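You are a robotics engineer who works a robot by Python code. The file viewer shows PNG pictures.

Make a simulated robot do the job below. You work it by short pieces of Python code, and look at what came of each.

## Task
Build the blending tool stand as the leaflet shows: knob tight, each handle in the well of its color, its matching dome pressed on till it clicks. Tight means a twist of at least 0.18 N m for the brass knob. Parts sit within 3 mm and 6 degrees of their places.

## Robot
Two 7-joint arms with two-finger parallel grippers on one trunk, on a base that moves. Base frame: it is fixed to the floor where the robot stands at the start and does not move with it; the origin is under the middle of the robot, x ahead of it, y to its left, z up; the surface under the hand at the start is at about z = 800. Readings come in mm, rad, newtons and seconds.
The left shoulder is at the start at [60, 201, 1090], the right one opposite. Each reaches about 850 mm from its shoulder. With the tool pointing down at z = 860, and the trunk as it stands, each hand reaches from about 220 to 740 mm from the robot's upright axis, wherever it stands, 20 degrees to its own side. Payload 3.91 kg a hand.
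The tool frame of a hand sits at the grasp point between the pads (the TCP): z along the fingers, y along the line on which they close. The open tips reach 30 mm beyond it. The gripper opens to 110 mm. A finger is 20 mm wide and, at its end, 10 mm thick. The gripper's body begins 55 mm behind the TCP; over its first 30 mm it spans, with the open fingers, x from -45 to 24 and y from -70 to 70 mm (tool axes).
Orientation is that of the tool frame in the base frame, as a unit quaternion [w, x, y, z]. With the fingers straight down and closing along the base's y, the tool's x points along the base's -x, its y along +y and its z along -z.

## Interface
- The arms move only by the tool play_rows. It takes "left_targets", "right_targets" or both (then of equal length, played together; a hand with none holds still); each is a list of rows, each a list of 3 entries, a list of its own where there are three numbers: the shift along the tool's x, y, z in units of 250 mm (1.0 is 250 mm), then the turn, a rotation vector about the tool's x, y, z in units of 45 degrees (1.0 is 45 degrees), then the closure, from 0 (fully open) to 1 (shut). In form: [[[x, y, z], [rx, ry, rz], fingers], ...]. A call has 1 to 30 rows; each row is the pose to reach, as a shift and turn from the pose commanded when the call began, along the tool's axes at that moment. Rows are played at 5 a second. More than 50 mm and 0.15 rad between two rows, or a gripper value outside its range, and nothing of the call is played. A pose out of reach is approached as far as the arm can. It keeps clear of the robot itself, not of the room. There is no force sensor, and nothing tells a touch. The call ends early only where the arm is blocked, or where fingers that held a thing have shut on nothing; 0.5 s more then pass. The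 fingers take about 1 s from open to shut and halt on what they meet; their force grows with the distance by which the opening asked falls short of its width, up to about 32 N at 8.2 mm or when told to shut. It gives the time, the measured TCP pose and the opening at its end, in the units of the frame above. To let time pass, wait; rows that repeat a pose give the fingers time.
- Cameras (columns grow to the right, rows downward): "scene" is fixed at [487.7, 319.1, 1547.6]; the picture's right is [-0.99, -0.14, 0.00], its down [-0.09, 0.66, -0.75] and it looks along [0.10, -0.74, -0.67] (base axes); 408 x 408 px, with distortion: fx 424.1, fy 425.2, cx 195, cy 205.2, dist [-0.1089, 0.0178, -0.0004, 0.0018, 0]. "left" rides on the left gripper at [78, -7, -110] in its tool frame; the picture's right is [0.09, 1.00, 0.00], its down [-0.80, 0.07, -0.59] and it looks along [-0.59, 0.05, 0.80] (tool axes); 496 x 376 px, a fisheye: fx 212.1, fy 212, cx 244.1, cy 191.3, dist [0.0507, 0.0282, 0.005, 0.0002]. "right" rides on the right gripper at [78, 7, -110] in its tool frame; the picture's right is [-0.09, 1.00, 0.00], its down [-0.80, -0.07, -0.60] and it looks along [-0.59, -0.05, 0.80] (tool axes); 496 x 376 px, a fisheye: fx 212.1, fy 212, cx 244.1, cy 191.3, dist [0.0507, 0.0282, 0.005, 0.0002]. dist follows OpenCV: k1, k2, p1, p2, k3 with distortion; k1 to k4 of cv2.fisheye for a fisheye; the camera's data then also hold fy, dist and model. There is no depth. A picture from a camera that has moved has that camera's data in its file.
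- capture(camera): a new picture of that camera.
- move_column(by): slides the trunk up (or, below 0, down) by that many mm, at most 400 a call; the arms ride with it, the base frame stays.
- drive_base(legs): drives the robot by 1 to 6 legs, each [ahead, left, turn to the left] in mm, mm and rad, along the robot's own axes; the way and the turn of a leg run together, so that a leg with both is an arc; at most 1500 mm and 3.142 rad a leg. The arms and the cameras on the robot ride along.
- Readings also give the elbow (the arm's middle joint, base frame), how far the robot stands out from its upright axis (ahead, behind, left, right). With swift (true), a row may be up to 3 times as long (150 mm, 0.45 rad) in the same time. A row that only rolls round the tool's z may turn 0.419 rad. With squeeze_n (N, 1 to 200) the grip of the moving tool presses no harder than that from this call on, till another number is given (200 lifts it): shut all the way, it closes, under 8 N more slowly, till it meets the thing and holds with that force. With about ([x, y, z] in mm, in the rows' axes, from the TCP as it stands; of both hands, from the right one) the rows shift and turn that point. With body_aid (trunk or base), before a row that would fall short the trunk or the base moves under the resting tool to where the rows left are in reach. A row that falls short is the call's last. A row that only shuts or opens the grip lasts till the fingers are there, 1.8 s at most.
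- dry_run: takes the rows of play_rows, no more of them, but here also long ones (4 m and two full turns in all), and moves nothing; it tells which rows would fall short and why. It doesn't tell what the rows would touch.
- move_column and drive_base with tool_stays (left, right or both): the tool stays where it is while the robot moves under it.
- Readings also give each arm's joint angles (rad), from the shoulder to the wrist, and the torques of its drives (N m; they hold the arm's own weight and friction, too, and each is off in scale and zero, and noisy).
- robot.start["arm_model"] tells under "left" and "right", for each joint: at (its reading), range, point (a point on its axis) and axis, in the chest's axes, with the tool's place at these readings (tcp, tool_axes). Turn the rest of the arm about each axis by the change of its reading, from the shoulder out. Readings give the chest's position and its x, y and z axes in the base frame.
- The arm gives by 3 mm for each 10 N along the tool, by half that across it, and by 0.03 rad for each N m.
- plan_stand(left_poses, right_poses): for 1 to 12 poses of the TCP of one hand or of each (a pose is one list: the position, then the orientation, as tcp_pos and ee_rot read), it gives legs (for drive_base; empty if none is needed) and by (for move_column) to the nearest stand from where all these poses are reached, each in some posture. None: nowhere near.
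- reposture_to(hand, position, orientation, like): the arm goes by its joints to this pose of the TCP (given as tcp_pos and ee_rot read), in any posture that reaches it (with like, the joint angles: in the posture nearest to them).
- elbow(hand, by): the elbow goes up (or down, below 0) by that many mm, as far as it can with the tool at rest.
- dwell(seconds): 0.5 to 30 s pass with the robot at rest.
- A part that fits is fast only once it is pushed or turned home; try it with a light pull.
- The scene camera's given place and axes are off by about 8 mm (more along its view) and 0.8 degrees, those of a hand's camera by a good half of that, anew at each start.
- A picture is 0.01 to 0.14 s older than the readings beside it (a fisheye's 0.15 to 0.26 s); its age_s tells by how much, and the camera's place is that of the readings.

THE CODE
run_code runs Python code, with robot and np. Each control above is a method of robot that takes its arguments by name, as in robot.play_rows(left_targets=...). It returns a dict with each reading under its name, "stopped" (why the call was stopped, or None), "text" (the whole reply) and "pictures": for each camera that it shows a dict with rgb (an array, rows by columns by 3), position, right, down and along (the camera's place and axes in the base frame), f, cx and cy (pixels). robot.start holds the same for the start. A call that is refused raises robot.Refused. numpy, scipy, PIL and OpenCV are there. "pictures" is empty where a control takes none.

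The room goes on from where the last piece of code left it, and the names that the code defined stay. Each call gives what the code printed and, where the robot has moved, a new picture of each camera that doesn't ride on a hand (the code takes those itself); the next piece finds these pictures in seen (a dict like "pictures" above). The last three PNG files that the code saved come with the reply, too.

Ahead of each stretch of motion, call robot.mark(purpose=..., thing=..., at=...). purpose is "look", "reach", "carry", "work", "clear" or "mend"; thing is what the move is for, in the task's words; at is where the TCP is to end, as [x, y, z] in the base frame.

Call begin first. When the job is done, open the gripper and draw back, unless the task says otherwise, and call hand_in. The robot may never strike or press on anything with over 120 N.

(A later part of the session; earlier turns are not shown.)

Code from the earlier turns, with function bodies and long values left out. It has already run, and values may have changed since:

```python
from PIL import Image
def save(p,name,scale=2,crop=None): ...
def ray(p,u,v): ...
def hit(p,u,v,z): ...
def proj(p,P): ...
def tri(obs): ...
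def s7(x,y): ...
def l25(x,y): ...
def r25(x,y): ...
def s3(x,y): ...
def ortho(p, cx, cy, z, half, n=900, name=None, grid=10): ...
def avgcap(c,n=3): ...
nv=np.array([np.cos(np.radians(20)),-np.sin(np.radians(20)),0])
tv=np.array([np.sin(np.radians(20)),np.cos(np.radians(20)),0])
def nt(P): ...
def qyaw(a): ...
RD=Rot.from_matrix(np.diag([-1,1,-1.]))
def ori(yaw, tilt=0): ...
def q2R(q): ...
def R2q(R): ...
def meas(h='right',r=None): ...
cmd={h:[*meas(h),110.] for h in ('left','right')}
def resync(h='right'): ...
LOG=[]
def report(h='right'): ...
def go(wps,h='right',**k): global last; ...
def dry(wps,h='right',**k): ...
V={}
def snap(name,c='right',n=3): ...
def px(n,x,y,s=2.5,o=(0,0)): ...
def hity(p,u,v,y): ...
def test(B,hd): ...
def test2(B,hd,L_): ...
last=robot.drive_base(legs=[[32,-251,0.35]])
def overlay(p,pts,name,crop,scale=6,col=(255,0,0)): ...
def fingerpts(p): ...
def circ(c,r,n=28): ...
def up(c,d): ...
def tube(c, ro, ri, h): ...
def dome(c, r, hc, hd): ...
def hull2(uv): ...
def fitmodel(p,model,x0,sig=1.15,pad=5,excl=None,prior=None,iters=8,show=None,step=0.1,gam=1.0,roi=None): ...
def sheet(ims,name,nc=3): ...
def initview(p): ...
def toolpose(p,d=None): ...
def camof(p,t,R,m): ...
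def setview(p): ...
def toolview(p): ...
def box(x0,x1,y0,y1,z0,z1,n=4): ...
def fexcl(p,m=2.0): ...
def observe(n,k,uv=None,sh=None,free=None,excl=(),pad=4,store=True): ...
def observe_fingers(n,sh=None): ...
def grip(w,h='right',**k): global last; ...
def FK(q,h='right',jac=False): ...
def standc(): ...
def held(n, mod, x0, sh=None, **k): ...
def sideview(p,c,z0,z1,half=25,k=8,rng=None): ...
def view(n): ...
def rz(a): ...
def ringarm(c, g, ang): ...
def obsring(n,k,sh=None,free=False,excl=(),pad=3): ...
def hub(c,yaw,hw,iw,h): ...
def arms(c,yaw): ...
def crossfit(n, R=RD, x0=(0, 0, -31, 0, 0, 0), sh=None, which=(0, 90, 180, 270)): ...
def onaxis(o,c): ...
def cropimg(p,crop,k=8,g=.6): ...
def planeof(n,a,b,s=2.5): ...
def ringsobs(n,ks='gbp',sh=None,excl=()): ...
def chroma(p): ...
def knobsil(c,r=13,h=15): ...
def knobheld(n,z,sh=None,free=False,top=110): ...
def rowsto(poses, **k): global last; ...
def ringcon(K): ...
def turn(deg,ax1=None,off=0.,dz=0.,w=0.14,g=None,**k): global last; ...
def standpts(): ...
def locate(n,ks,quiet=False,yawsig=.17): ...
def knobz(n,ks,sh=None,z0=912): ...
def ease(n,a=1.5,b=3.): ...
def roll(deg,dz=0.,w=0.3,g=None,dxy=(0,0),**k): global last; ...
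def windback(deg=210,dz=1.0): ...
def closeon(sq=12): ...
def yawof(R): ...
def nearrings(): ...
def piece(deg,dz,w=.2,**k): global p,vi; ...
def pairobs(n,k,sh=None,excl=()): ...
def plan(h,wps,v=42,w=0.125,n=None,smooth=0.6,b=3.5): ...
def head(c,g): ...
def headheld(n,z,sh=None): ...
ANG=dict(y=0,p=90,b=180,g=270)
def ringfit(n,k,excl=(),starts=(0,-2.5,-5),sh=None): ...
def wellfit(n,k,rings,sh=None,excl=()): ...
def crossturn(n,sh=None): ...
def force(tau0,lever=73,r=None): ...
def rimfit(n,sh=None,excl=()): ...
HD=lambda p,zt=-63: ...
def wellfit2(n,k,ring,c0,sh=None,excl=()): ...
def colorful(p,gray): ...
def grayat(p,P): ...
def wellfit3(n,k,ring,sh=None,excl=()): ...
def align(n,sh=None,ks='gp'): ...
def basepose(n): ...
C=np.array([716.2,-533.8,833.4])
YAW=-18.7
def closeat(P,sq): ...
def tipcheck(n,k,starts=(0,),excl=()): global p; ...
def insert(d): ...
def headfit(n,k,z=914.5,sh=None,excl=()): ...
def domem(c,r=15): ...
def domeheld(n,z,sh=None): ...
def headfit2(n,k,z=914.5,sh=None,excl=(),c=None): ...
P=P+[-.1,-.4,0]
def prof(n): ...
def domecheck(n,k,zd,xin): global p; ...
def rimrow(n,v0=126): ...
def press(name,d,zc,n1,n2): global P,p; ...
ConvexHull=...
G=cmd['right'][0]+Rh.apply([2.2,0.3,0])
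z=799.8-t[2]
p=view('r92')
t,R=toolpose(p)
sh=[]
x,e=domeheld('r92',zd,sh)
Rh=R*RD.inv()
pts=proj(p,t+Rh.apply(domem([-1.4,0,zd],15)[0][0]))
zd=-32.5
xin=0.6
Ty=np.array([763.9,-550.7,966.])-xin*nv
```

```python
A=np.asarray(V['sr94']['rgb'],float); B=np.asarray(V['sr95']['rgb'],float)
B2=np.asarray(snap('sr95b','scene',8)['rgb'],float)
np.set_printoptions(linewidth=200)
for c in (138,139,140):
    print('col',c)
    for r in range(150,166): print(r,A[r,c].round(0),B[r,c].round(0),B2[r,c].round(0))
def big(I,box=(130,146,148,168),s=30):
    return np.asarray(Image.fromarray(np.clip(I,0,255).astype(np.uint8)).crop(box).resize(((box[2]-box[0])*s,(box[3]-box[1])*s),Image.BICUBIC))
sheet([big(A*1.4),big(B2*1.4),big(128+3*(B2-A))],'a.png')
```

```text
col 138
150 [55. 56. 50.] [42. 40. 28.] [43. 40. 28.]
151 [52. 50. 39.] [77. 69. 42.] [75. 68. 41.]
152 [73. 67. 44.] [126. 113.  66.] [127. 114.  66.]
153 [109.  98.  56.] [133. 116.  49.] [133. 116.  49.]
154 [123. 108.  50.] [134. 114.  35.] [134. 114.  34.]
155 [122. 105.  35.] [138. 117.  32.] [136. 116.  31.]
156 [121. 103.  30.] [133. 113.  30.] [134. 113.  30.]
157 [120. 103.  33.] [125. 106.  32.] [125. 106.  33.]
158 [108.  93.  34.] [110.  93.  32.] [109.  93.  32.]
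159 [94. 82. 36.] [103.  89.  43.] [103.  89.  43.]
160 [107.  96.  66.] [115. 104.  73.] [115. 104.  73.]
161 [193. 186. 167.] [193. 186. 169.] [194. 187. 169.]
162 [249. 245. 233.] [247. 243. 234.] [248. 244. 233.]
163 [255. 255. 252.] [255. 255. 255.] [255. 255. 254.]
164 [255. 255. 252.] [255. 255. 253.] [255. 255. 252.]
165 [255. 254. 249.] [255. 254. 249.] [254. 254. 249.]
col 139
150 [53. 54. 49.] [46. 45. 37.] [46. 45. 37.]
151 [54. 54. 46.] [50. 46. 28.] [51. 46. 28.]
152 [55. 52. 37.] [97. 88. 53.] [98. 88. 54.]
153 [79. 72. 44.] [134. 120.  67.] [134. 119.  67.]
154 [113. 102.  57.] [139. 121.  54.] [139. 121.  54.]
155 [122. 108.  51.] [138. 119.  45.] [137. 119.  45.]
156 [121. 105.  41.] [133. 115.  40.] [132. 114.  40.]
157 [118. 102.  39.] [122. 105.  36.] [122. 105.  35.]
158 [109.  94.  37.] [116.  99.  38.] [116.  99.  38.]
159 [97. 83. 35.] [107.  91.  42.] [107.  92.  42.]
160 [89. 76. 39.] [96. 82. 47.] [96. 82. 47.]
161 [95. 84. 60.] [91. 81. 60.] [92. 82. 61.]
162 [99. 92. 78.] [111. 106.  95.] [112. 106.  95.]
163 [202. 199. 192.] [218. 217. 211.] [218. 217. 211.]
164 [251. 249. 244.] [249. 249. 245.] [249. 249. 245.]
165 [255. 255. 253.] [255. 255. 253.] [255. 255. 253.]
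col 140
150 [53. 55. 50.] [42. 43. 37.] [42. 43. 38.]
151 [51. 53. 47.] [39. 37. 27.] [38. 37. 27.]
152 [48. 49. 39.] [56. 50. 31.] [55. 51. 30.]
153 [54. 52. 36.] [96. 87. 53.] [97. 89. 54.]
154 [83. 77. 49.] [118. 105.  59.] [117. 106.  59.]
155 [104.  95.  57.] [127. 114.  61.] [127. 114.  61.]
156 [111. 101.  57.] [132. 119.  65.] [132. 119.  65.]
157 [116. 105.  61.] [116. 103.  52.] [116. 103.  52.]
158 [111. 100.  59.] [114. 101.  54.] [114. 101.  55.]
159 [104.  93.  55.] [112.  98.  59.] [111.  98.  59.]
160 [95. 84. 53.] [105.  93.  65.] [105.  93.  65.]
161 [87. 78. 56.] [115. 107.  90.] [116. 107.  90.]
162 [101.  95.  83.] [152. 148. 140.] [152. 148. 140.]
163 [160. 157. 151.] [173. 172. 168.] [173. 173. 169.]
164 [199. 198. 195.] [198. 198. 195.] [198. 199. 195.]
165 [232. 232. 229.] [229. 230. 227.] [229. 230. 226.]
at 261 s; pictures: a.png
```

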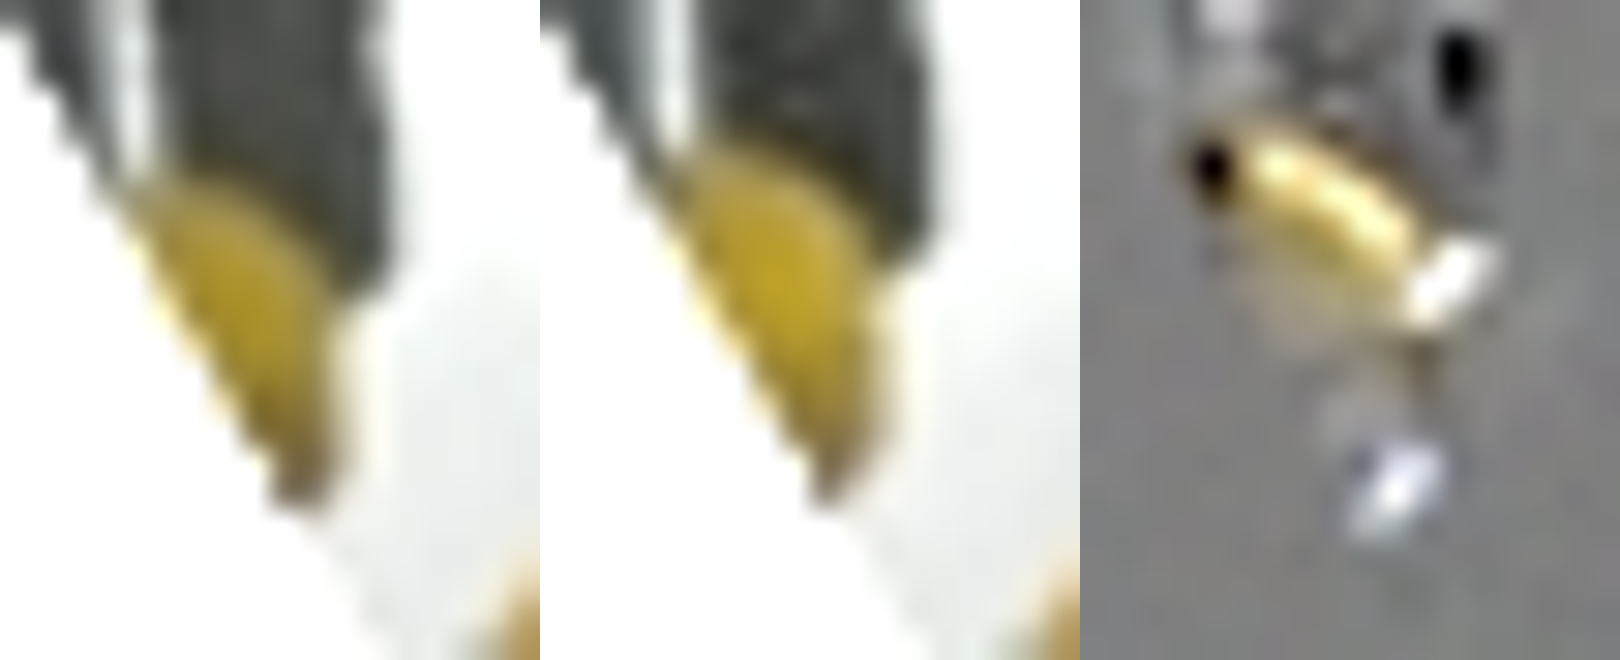

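```python
robot.mark(purpose='clear',thing='yellow dome',at=[float(P[0]),float(P[1]),1000.])
go([(np.r_[P[:2]+[0.7,0.3],945.],None,None)],n=2,b=1)
grip(44)
p=view('r96'); save(p,'a.png',4,(150,40,340,240))
dry([(np.r_[cmd['right'][0][:2],990],None,None),([640,-602,1003],None,None),([490,-662,925],None,None),([470.0,-670.9,885],None,None),([470.0,-670.9,832],None,None)],v=44,smooth=.35)
```

```text
t 261.7 stop None | pos [ 762.5 -550.9  946.2] err [-0.99  0.04  1.2 ] rot err deg [-0.13 -0.09 -0.04] w 27.7
   q [0.695, 0.855, 0.368, 0.925, -0.616, 1.276, 0.379] tau [-5.48, -16.45, 3.08, -4.83, 0.27, -0.07, -0.06] elbow [464.6, -559.4, 1241.1] chest [76.3, -239.1, 1091.5]
t 262.5 stop None | pos [ 762.9 -549.4  946.2] err [-0.59  1.54  1.2 ] rot err deg [-0.11  0.02 -0.04] w 43.9
   q [0.695, 0.857, 0.368, 0.925, -0.616, 1.278, 0.38] tau [-4.36, -18.21, 2.91, -5.59, 0.06, 0.06, -0.13] elbow [464.7, -554.5, 1246.7] chest [76.4, -239.0, 1091.5]
14 every row is in reach
at 263 s; pictures: scene, a.png
```

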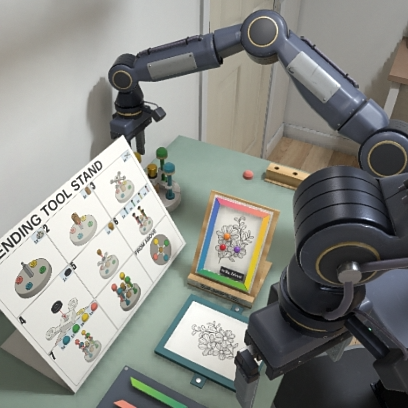

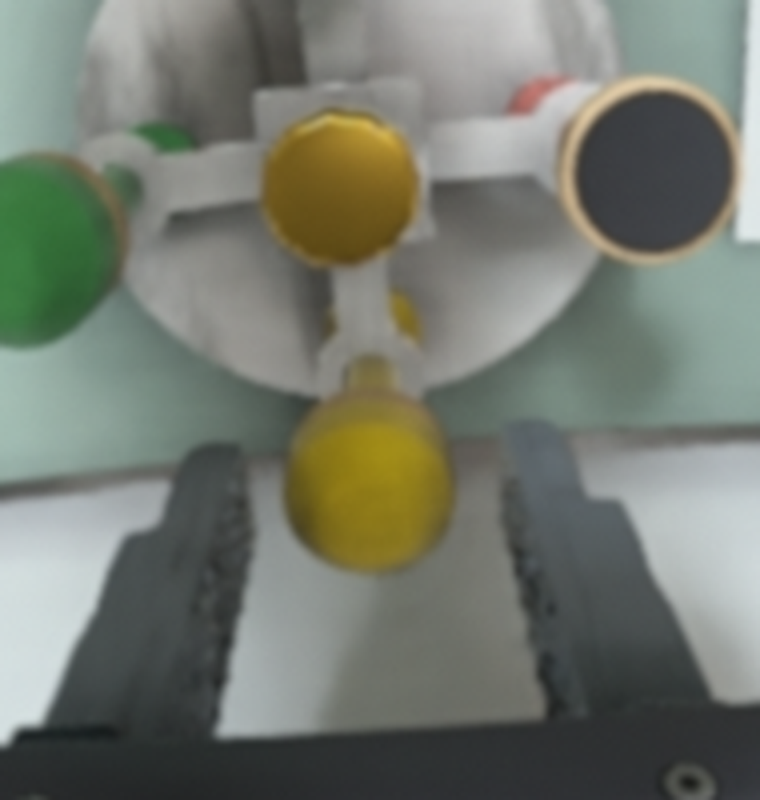

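```python
ims=[]
for n in ('r93','r96'):
    p=V[n]
    pts=[circ(np.r_[C[:2],833.4]+rz(YAW+ANG[k]).apply([50,0,0]),12.5,40) for k in 'bgyp']+[circ(np.r_[C[:2],867.6]+rz(YAW+ANG[k]).apply([50,0,0]),12.6,80) for k in 'bgyp']
    overlay(p,proj(p,np.vstack(pts)),'a.png' if n=='r93' else 'b.png',(165,20,315,160),7)
    sh=[]; r_,e=ringfit(n,'y',[hull2(proj(p,np.vstack([circ([763.4,-550,908],16.5),circ([763.4,-550,914],16.5),circ([763.4,-550,868],6)])))[1]],(-2,0,2),sh); print(n,'yring',r_,e,toolpose(p)[0])
    try: print('ywell',wellfit3(n,'y',r_,sh))
    except Exception as ex: print(ex)
    print('phead',headfit2(n,'p',sh=sh)); ims+=sh
sheet(ims,'c.png')
```

```text
r93 yring [ 763.26 -550.24  867.6 ] 1.9239934565447037 [ 763.54 -549.12  965.86]
ywell [ 762.53 -549.02  833.4 ]
phead [ 732.02 -486.36]
r96 yring [ 763.25 -550.51  867.6 ] 3.573397847006751 [ 762.99 -549.51  946.35]
ywell [ 763.96 -549.81  833.4 ]
phead [ 732.14 -486.39]
at 263 s; pictures: a.png, b.png, c.png
```

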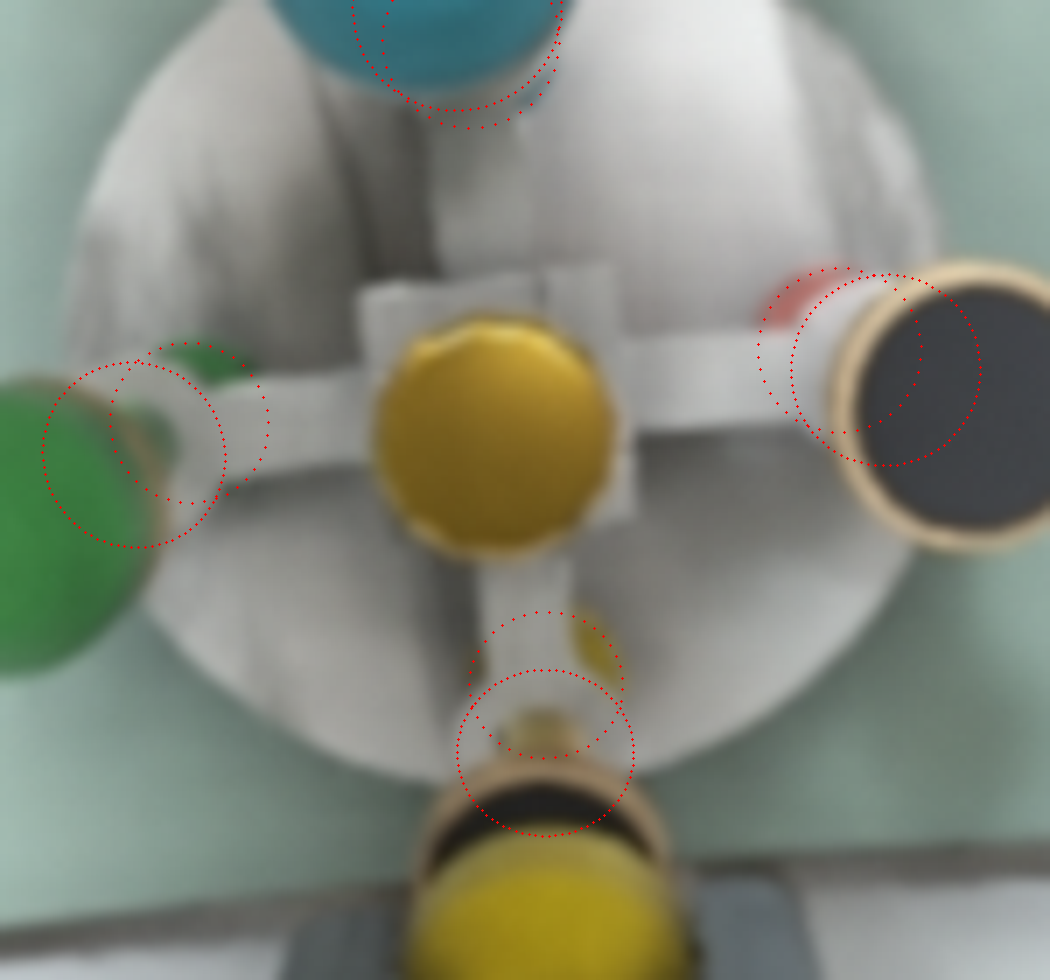

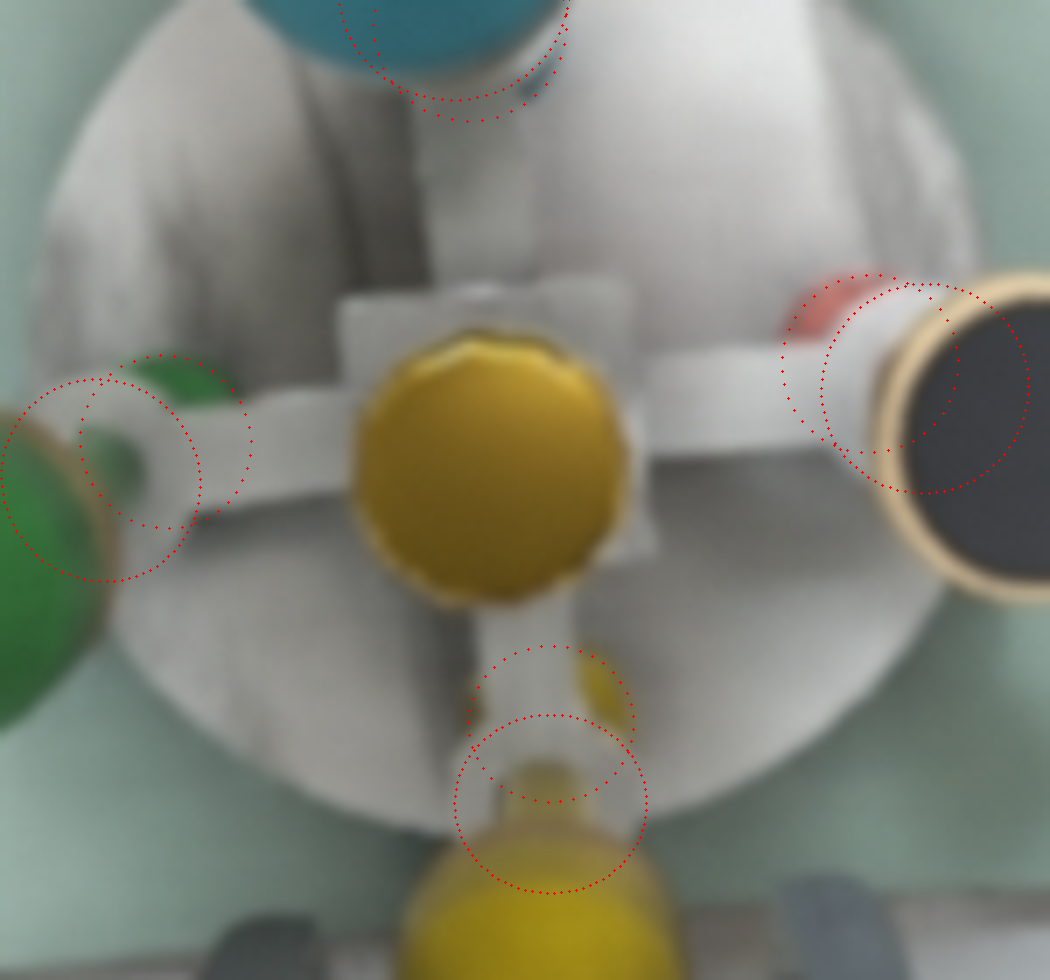

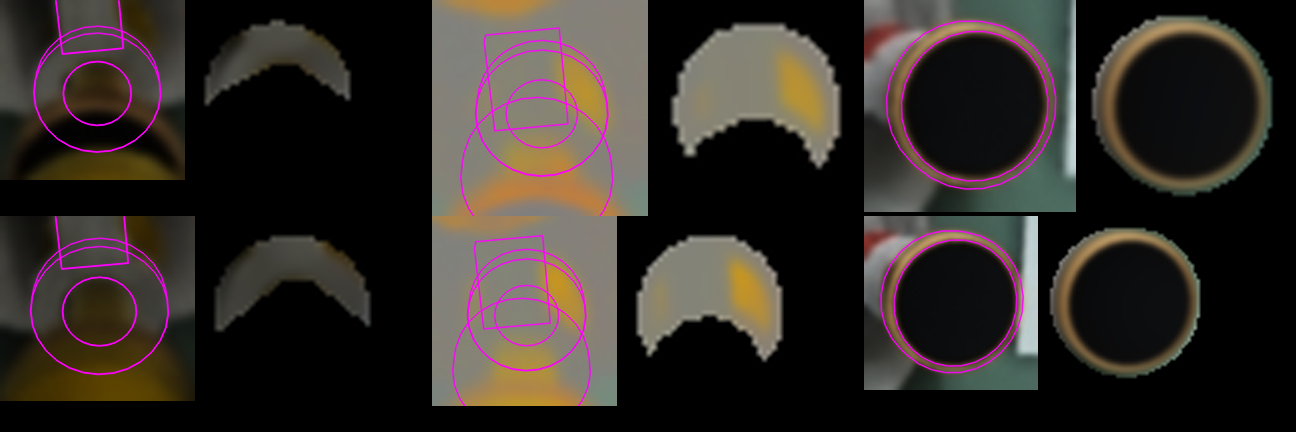

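```python
robot.mark(purpose='reach',thing='pink dome',at=[470.0,-670.9,832.5])
go([(np.r_[cmd['right'][0][:2],995],None,None),([640,-602,1003],ori(-14),None),([490,-662,925],ori(-2),None),([470.0,-671.2,875],ori(0),None)],v=42,smooth=.3,b=4.5)
p=view('r97'); t,R=toolpose(p); print(t)
save(p,'c.png',2)
sh=[]; z=799.8-t[2]; x,e=domeheld('r97',z,sh); print(z,x,e); sheet(sh,'b.png')
Rh=R*RD.inv(); pts=proj(p,t+Rh.apply(domem([x[0],x[1],z],15)[0][0])); overlay(p,pts[ConvexHull(pts).vertices],'a.png',(205,100,285,175),9)
```

```text
t 265.6 stop None | pos [ 471.  -670.4  876. ] err [1.  0.8 1. ] rot err deg [ 0.11 -0.11 -0.11] w 43.9
   q [1.391, 0.4, 0.36, 1.915, -0.539, 0.602, -0.319] tau [-1.6, -12.63, 1.87, -3.89, -0.06, 0.11, -0.04] elbow [302.2, -614.0, 1337.5] chest [76.3, -240.9, 1090.5]
[ 470.59 -670.11  875.7 ]
-75.90012798122837 [ 0.07  0.54 14.89] 4.286531473704651
at 266 s; pictures: scene, c.png, b.png, a.png
```

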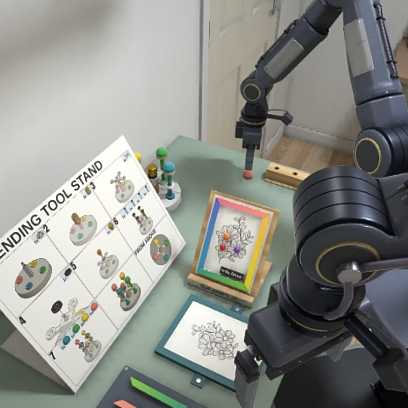

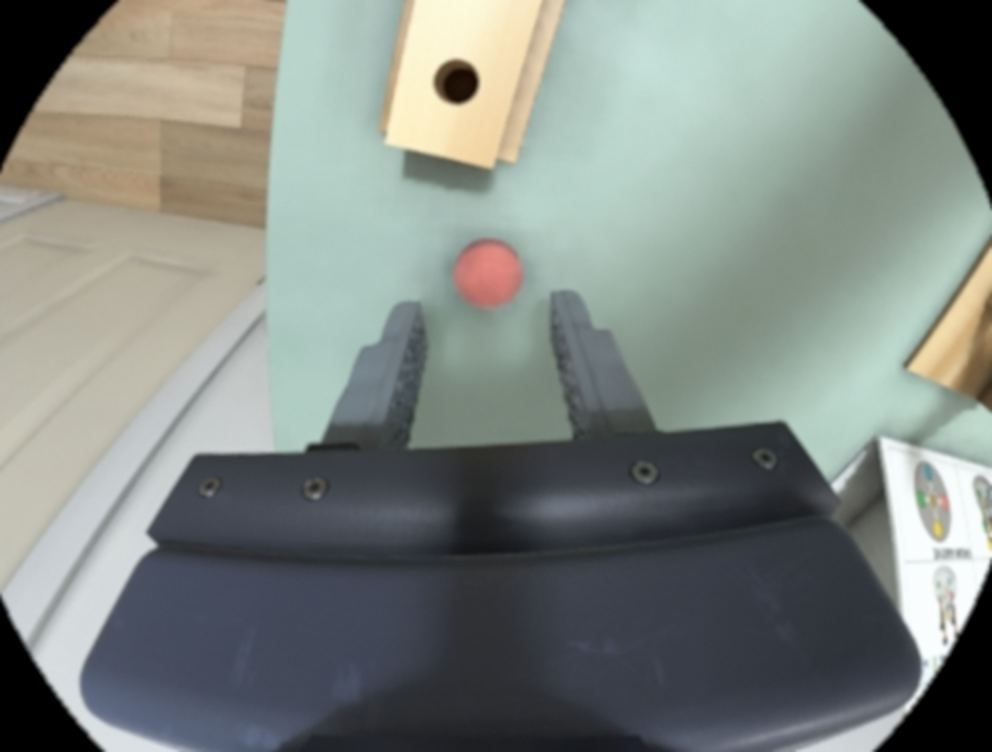

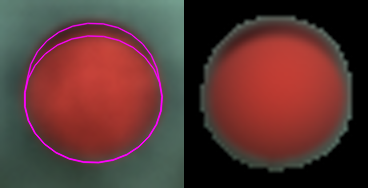

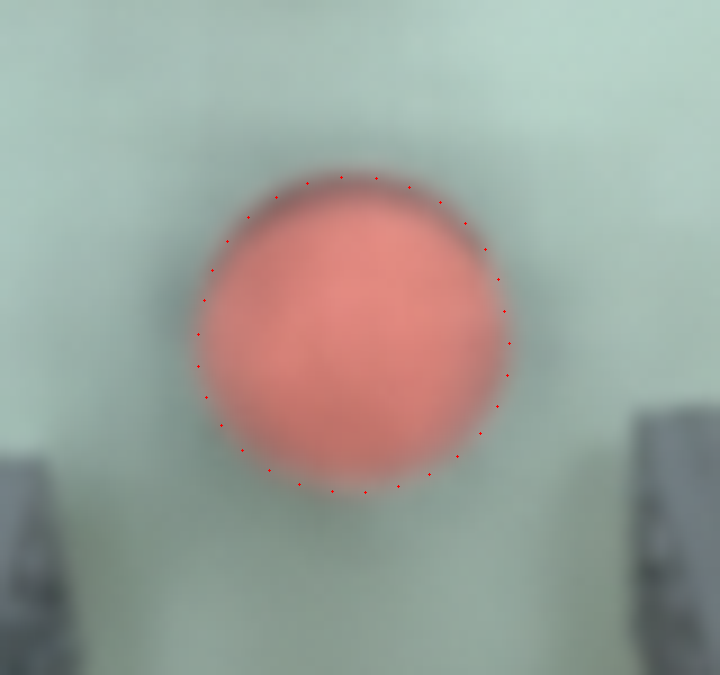

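```python
G=cmd['right'][0]+[0,0.5,0]; G[2]=832.3
robot.mark(purpose='reach',thing='pink dome',at=G.tolist())
go([(G,None,None)],v=22)
closeon(32)
p=view('r98'); t,R=toolpose(p); print(t)
sh=[]; zd=799.8-t[2]; x,e=domeheld('r98',zd,sh); print(zd,x,e); sheet(sh,'b.png')
Rh=R*RD.inv(); pts=proj(p,t+Rh.apply(domem([x[0],0,zd],15)[0][0])); overlay(p,pts[ConvexHull(pts).vertices],'a.png',(195,115,295,205),8)
Tp=np.array([731.8,-487.5,966.])
wp=[(np.r_[G[:2],880],None,None),(np.r_[(Tp-110*nv-55*tv)[:2],1000],ori(70),None),(np.r_[(Tp-15*nv-8*tv)[:2],1000],None,None),(np.r_[Tp[:2],985],None,None),(Tp,None,None)]
dry(wp,v=36,smooth=.3,b=5)
# earlier poses at the pink well, for the clearance to the leaflet
for c_,l_ in LOG:
    if np.linalg.norm(np.array(c_[0][:2])-Tp[:2])<25: print(np.round(c_[0],1),np.round((c_[1]*RD.inv()).as_euler('zyx',degrees=True),1),c_[2],l_['time'],nt(np.array(l_['right_tcp_pos'])))
```

```text
t 267.0 stop None | pos [ 469.2 -669.6  832.5] err [-0.8  1.1  0.2] rot err deg [ 0.11 -0.11 -0.11] w 43.9
   q [1.34, 0.511, 0.283, 1.902, -0.621, 0.503, -0.251] tau [-1.26, -13.5, 1.78, -3.24, -0.07, -0.01, -0.1] elbow [322.5, -634.6, 1312.1] chest [76.3, -240.9, 1090.5]
t 268.3 stop None | pos [ 470.5 -669.5  832.2] err [ 0.5  1.2 -0.1] rot err deg [ 0.    0.   -0.11] w 27.8
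   q [1.333, 0.51, 0.276, 1.906, -0.627, 0.501, -0.244] tau [-0.79, -12.83, 2.06, -3.2, 0.08, 0.17, -0.11] elbow [322.6, -630.9, 1314.7] chest [76.3, -240.9, 1090.5]
[ 469.94 -669.9   832.28]
-32.477867331664356 [ 0.07  1.5  14.9 ] 4.648028887297862
19 every row is in reach
[ 731.9 -487.4  980. ] [70.  0. -0.] 0.0 212.5 [ 852.83 -207.    978.9 ]
[ 732. -488.  966.] [70.  0. -0.] 0.0 213.7 [ 854.26 -207.12  966.1 ]
[ 732.  -488.   929.3] [70.  0. -0.] 0.0 215.5 [ 855.31 -205.03  932.  ]
[ 732.  -488.   929.3] [70.  0. -0.] 44 216.4 [ 856.15 -207.07  928.6 ]
at 268 s; pictures: scene, b.png, a.png
```

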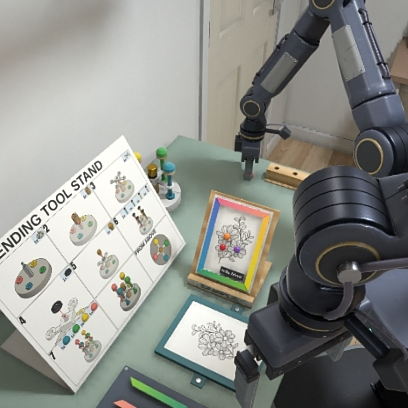

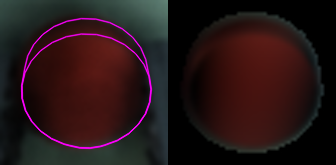

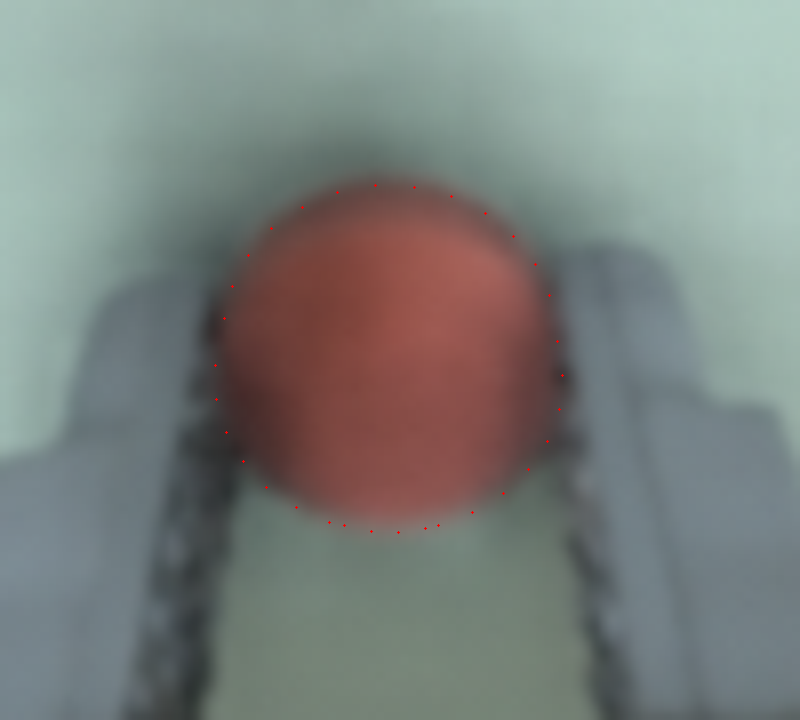

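```python
xin=-0.2; zd=-32.5
robot.mark(purpose='carry',thing='pink dome',at=[float(Tp[0]),float(Tp[1]),946.])
go(wp,v=36,smooth=.3,b=5)
d=domecheck('r99','p',zd,xin); save(p,'c.png',2)
```

```text
t 272.3 stop None | pos [ 731.8 -484.8  966.4] err [0.  2.7 0.4] rot err deg [-0.12 -0.23  0.05] w 27.8
   q [0.75, 0.775, 0.627, 1.176, -0.801, 1.278, -0.932] tau [-4.15, -16.4, 3.99, -4.96, -0.05, -0.01, -0.12] elbow [443.9, -570.8, 1262.9] chest [77.2, -240.4, 1090.1]
dome in hand [-0.75 -0.75 14.88] tool [ 731.67 -484.61  966.23] dome [ 731.71 -484.78  933.73] head [ 732.02 -484.38] delta [0.31 0.39 0.  ]
at 272 s; pictures: scene, a.png, b.png, c.png
```

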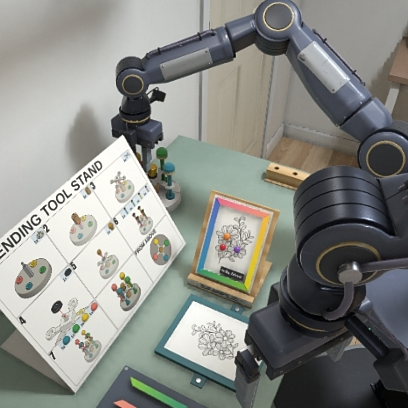

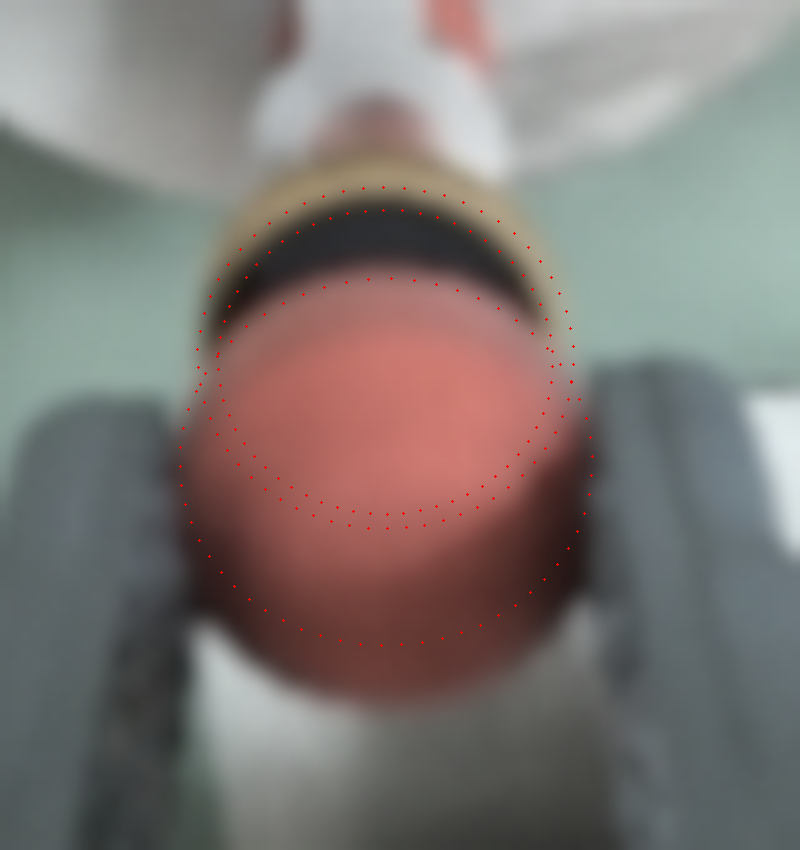

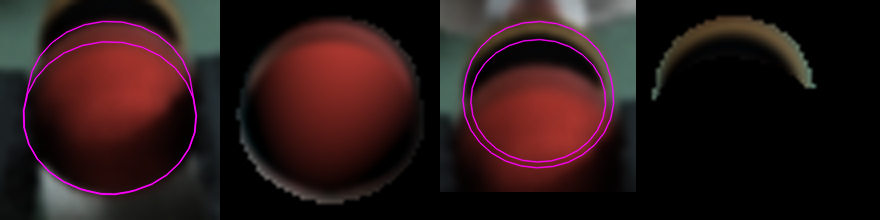

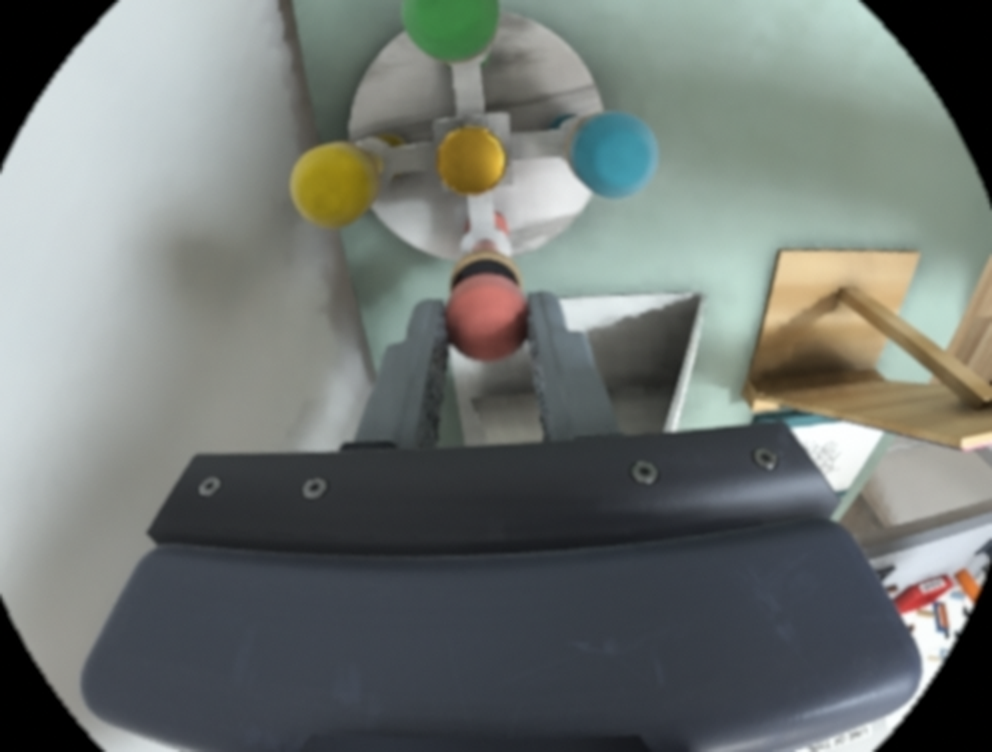

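```python
P=cmd['right'][0]+np.array([0.2,-1.0,0]); t0=np.array(last['right_joint torques']); zc=945.2
robot.mark(purpose='work',thing='pink dome',at=[float(P[0]),float(P[1]),zc])
go([(P+[0,0,-7],None,None),(np.r_[P[:2],zc-8],None,None)],v=5,smooth=.2)
print('F',force(t0,32)); p=view('r100'); print(p['tpic']); a=snap('sr100','scene')
go([(np.r_[P[:2],zc+5],None,None)],v=5)
print('F',force(t0,32)); p=view('r101'); print(p['tpic']); b=snap('sr101','scene')
sheet([cropimg(V[n],(205,95,285,195),8,1) for n in ('r100','r101')],'a.png')
```

```text
t 274.3 stop None | pos [ 731.6 -484.9  945.6] err [-0.4  3.6  8.4] rot err deg [-0.03 -0.16 -0.04] w 27.8
   q [0.768, 0.815, 0.639, 1.18, -0.833, 1.251, -0.922] tau [-2.49, -9.22, 0.71, -1.57, -0.36, -0.52, -0.04] elbow [447.2, -573.6, 1250.3] chest [74.6, -240.1, 1091.3]
F [  2.34  -0.36 -16.54]
[ 731.12 -485.55  945.94]
t 275.7 stop None | pos [ 731.6 -485.8  950.2] err [-0.4  2.7  0. ] rot err deg [ 0.16 -0.03 -0.04] w 27.8
   q [0.77, 0.803, 0.642, 1.183, -0.824, 1.257, -0.925] tau [-4.38, -17.74, 3.53, -4.96, -0.47, -0.04, -0.04] elbow [444.3, -572.4, 1255.0] chest [76.0, -240.9, 1089.4]
F [ 0.55 -1.52  0.83]
[ 731.24 -486.69  949.69]
at 276 s; pictures: scene, a.png
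```

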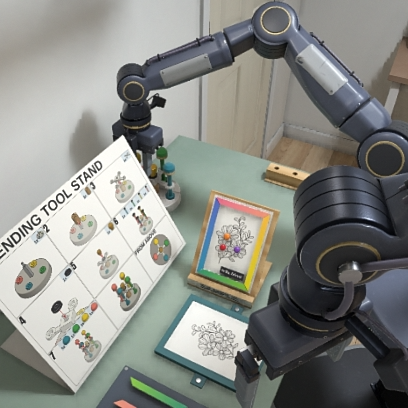

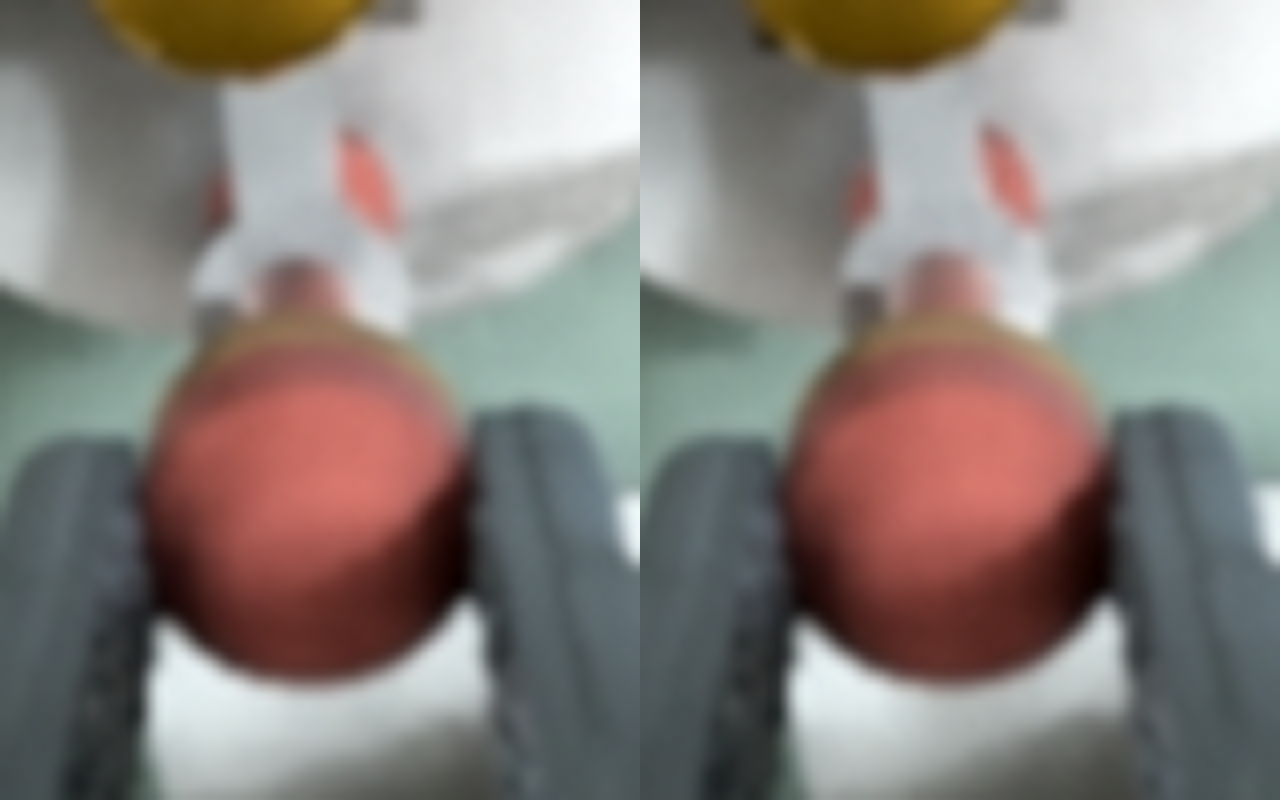

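```python
from scipy.ndimage import shift as ndshift
from scipy.optimize import minimize
def shiftof(A,B,mask):
    A=np.log(np.asarray(A,float)+5);B=np.log(np.asarray(B,float)+5)
    ch=lambda I:np.stack([I[...,0]-I[...,1],I[...,2]-I[...,1],0.3*I[...,1]],-1)
    A=ch(A)[80:210,190:300];B=ch(B)[80:210,190:300];m=mask[80:210,190:300]
    def f(s):
        D=(ndshift(A,(s[1],s[0],0),order=3)-B)[m]; return ((D-D.mean(0))**2).mean()*1e4
    return minimize(f,[0.1,0.1],method='Nelder-Mead',options=dict(xatol=.01,initial_simplex=[[0,0],[.5,0],[0,.5]])).x
for n1,n2,cy,top in (('r100','r101',154.5,134.5),('r94','r95',156,136)):
    vv,uu=np.mgrid[:376,:496]
    rr=np.hypot(uu-243,vv-cy)
    rim=(rr>18.3)&(rr<21.5)&(vv<cy-8)
    ring=(uu>228)&(uu<258)&(vv>108)&(vv<125)
    knob=(uu>220)&(uu<250)&(vv>98)&(vv<108)
    dome=(uu>230)&(uu<258)&(vv>174)&(vv<184)
    print(n1,[(k,shiftof(V[n1]['rgb'],V[n2]['rgb'],m)) for k,m in (('rim',rim),('ring',ring),('knob',knob),('dome',dome))])
    H=[732,-486,910] if n1=='r100' else [763.5,-550,910]
    Rh=toolpose(V[n1])[1]*RD.inv(); e_=np.array([H+Rh.apply([-15,0,0]),np.r_[H[:2],867.6]+Rh.apply([-10,0,0])])
    print('  expected if left behind (rim, ring)',proj(V[n2],e_)-proj(V[n1],e_))
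A=np.asarray(V['r100']['rgb'],float);B=np.asarray(V['r101']['rgb'],float)
sheet([big(128+3*(B-A),(205,95,285,195),8)],'a.png')
```

```text
r100 [('rim', array([ 0.05, -0.01])), ('ring', array([ 0.43, -0.63])), ('knob', array([ 1.13, -0.44])), ('dome', array([0.12, 0.03]))]
  expected if left behind (rim, ring) [[ 0.68 -0.98]
 [ 0.44 -0.54]]
r94 [('rim', array([-0.03,  0.17])), ('ring', array([0.12, 0.16])), ('knob', array([ 0.44, -0.3 ])), ('dome', array([-0.06,  0.02]))]
  expected if left behind (rim, ring) [[1.02 0.11]
 [0.79 0.51]]
at 276 s; pictures: a.png
```

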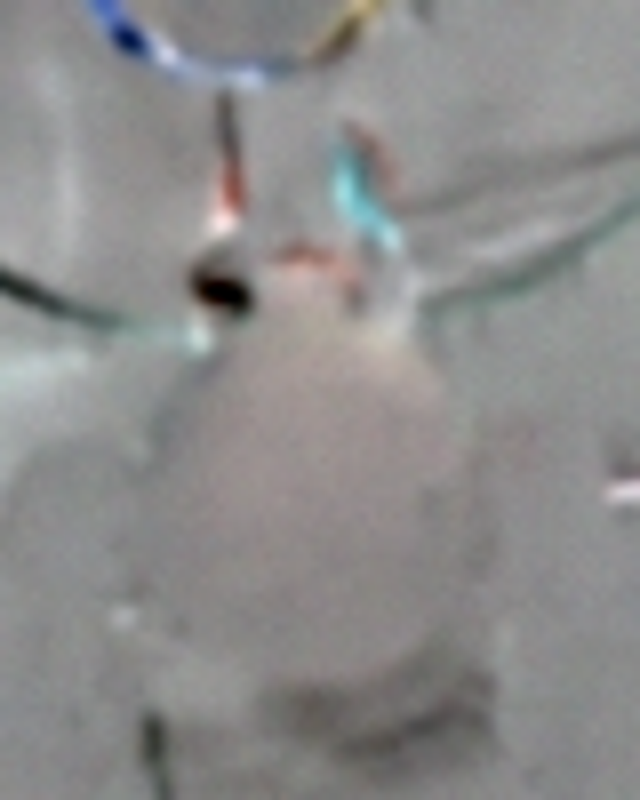

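```python
E=np.r_[(P-45*tv-25*nv)[:2],1015.]
robot.mark(purpose='clear',thing='pink dome',at=E.tolist())
go([(np.r_[P[:2]+[0.4,0],945.],None,None)],n=2,b=1)
grip(44)
p=view('r102'); save(p,'a.png',4,(140,20,350,220))
```

```text
t 276.3 stop None | pos [ 731.5 -485.2  946.3] err [-0.9  3.3  1.3] rot err deg [ 0.16 -0.03 -0.04] w 27.8
   q [0.77, 0.81, 0.637, 1.185, -0.827, 1.25, -0.923] tau [-3.94, -15.71, 3.05, -4.41, -0.4, -0.1, -0.04] elbow [446.9, -574.8, 1252.5] chest [75.9, -240.9, 1089.5]
t 277.0 stop None | pos [ 732.4 -486.8  945.5] err [0.  1.7 0.5] rot err deg [0.28 0.2  0.05] w 43.9
   q [0.77, 0.812, 0.637, 1.183, -0.827, 1.25, -0.925] tau [-4.79, -17.37, 4.33, -4.28, -0.07, 0.01, -0.05] elbow [449.0, -574.6, 1250.8] chest [76.0, -241.1, 1089.4]
at 277 s; pictures: scene, a.png
```

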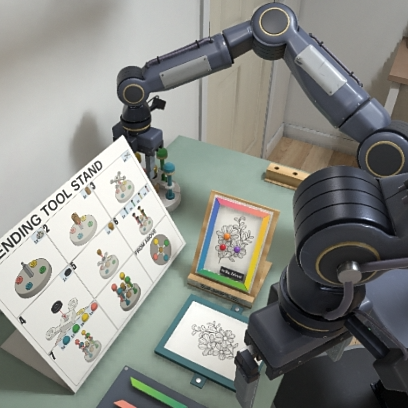

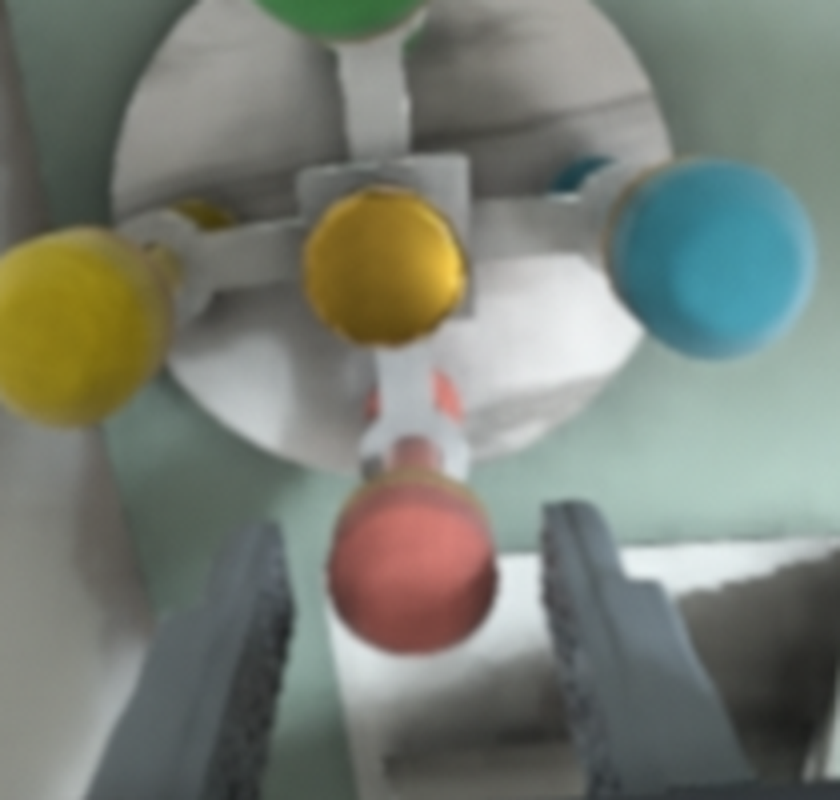

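```python
Q=cmd['right'][0].copy()
E=np.r_[(np.r_[C[:2],0]-45*tv-135*nv)[:2],1045.]
robot.mark(purpose='clear',thing='blending tool stand',at=E.tolist())
go([(Q+[0,0,48],None,None),(Q+[0,0,70]-40*tv-25*nv,None,60),(E,None,110)],v=32,smooth=.3,b=5)
p=view('r103'); save(p,'a.png',2); 
u=proj(p,np.array([[C[0],C[1],880.]]))[0]; print(u)
save(p,'b.png',7,(int(u[0]-70),int(u[1]-70),int(u[0]+70),int(u[1]+70)))
s=snap('s103','scene',8); save(s,'c.png',10,(120,130,205,220))
```

```text
t 279.6 stop None | pos [ 574.5 -528.4 1045.4] err [0.55 1.51 0.4 ] rot err deg [-0.03 -0.16  0.21] w 107.2
   q [1.147, 0.22, 0.757, 1.726, -0.518, 1.154, -1.096] tau [-2.29, -10.44, 2.88, -5.87, -0.11, 0.16, -0.06] elbow [291.9, -563.4, 1376.1] chest [75.5, -241.1, 1089.7]
[154.08 150.31]
at 280 s; pictures: scene, a.png, b.png, c.png
```

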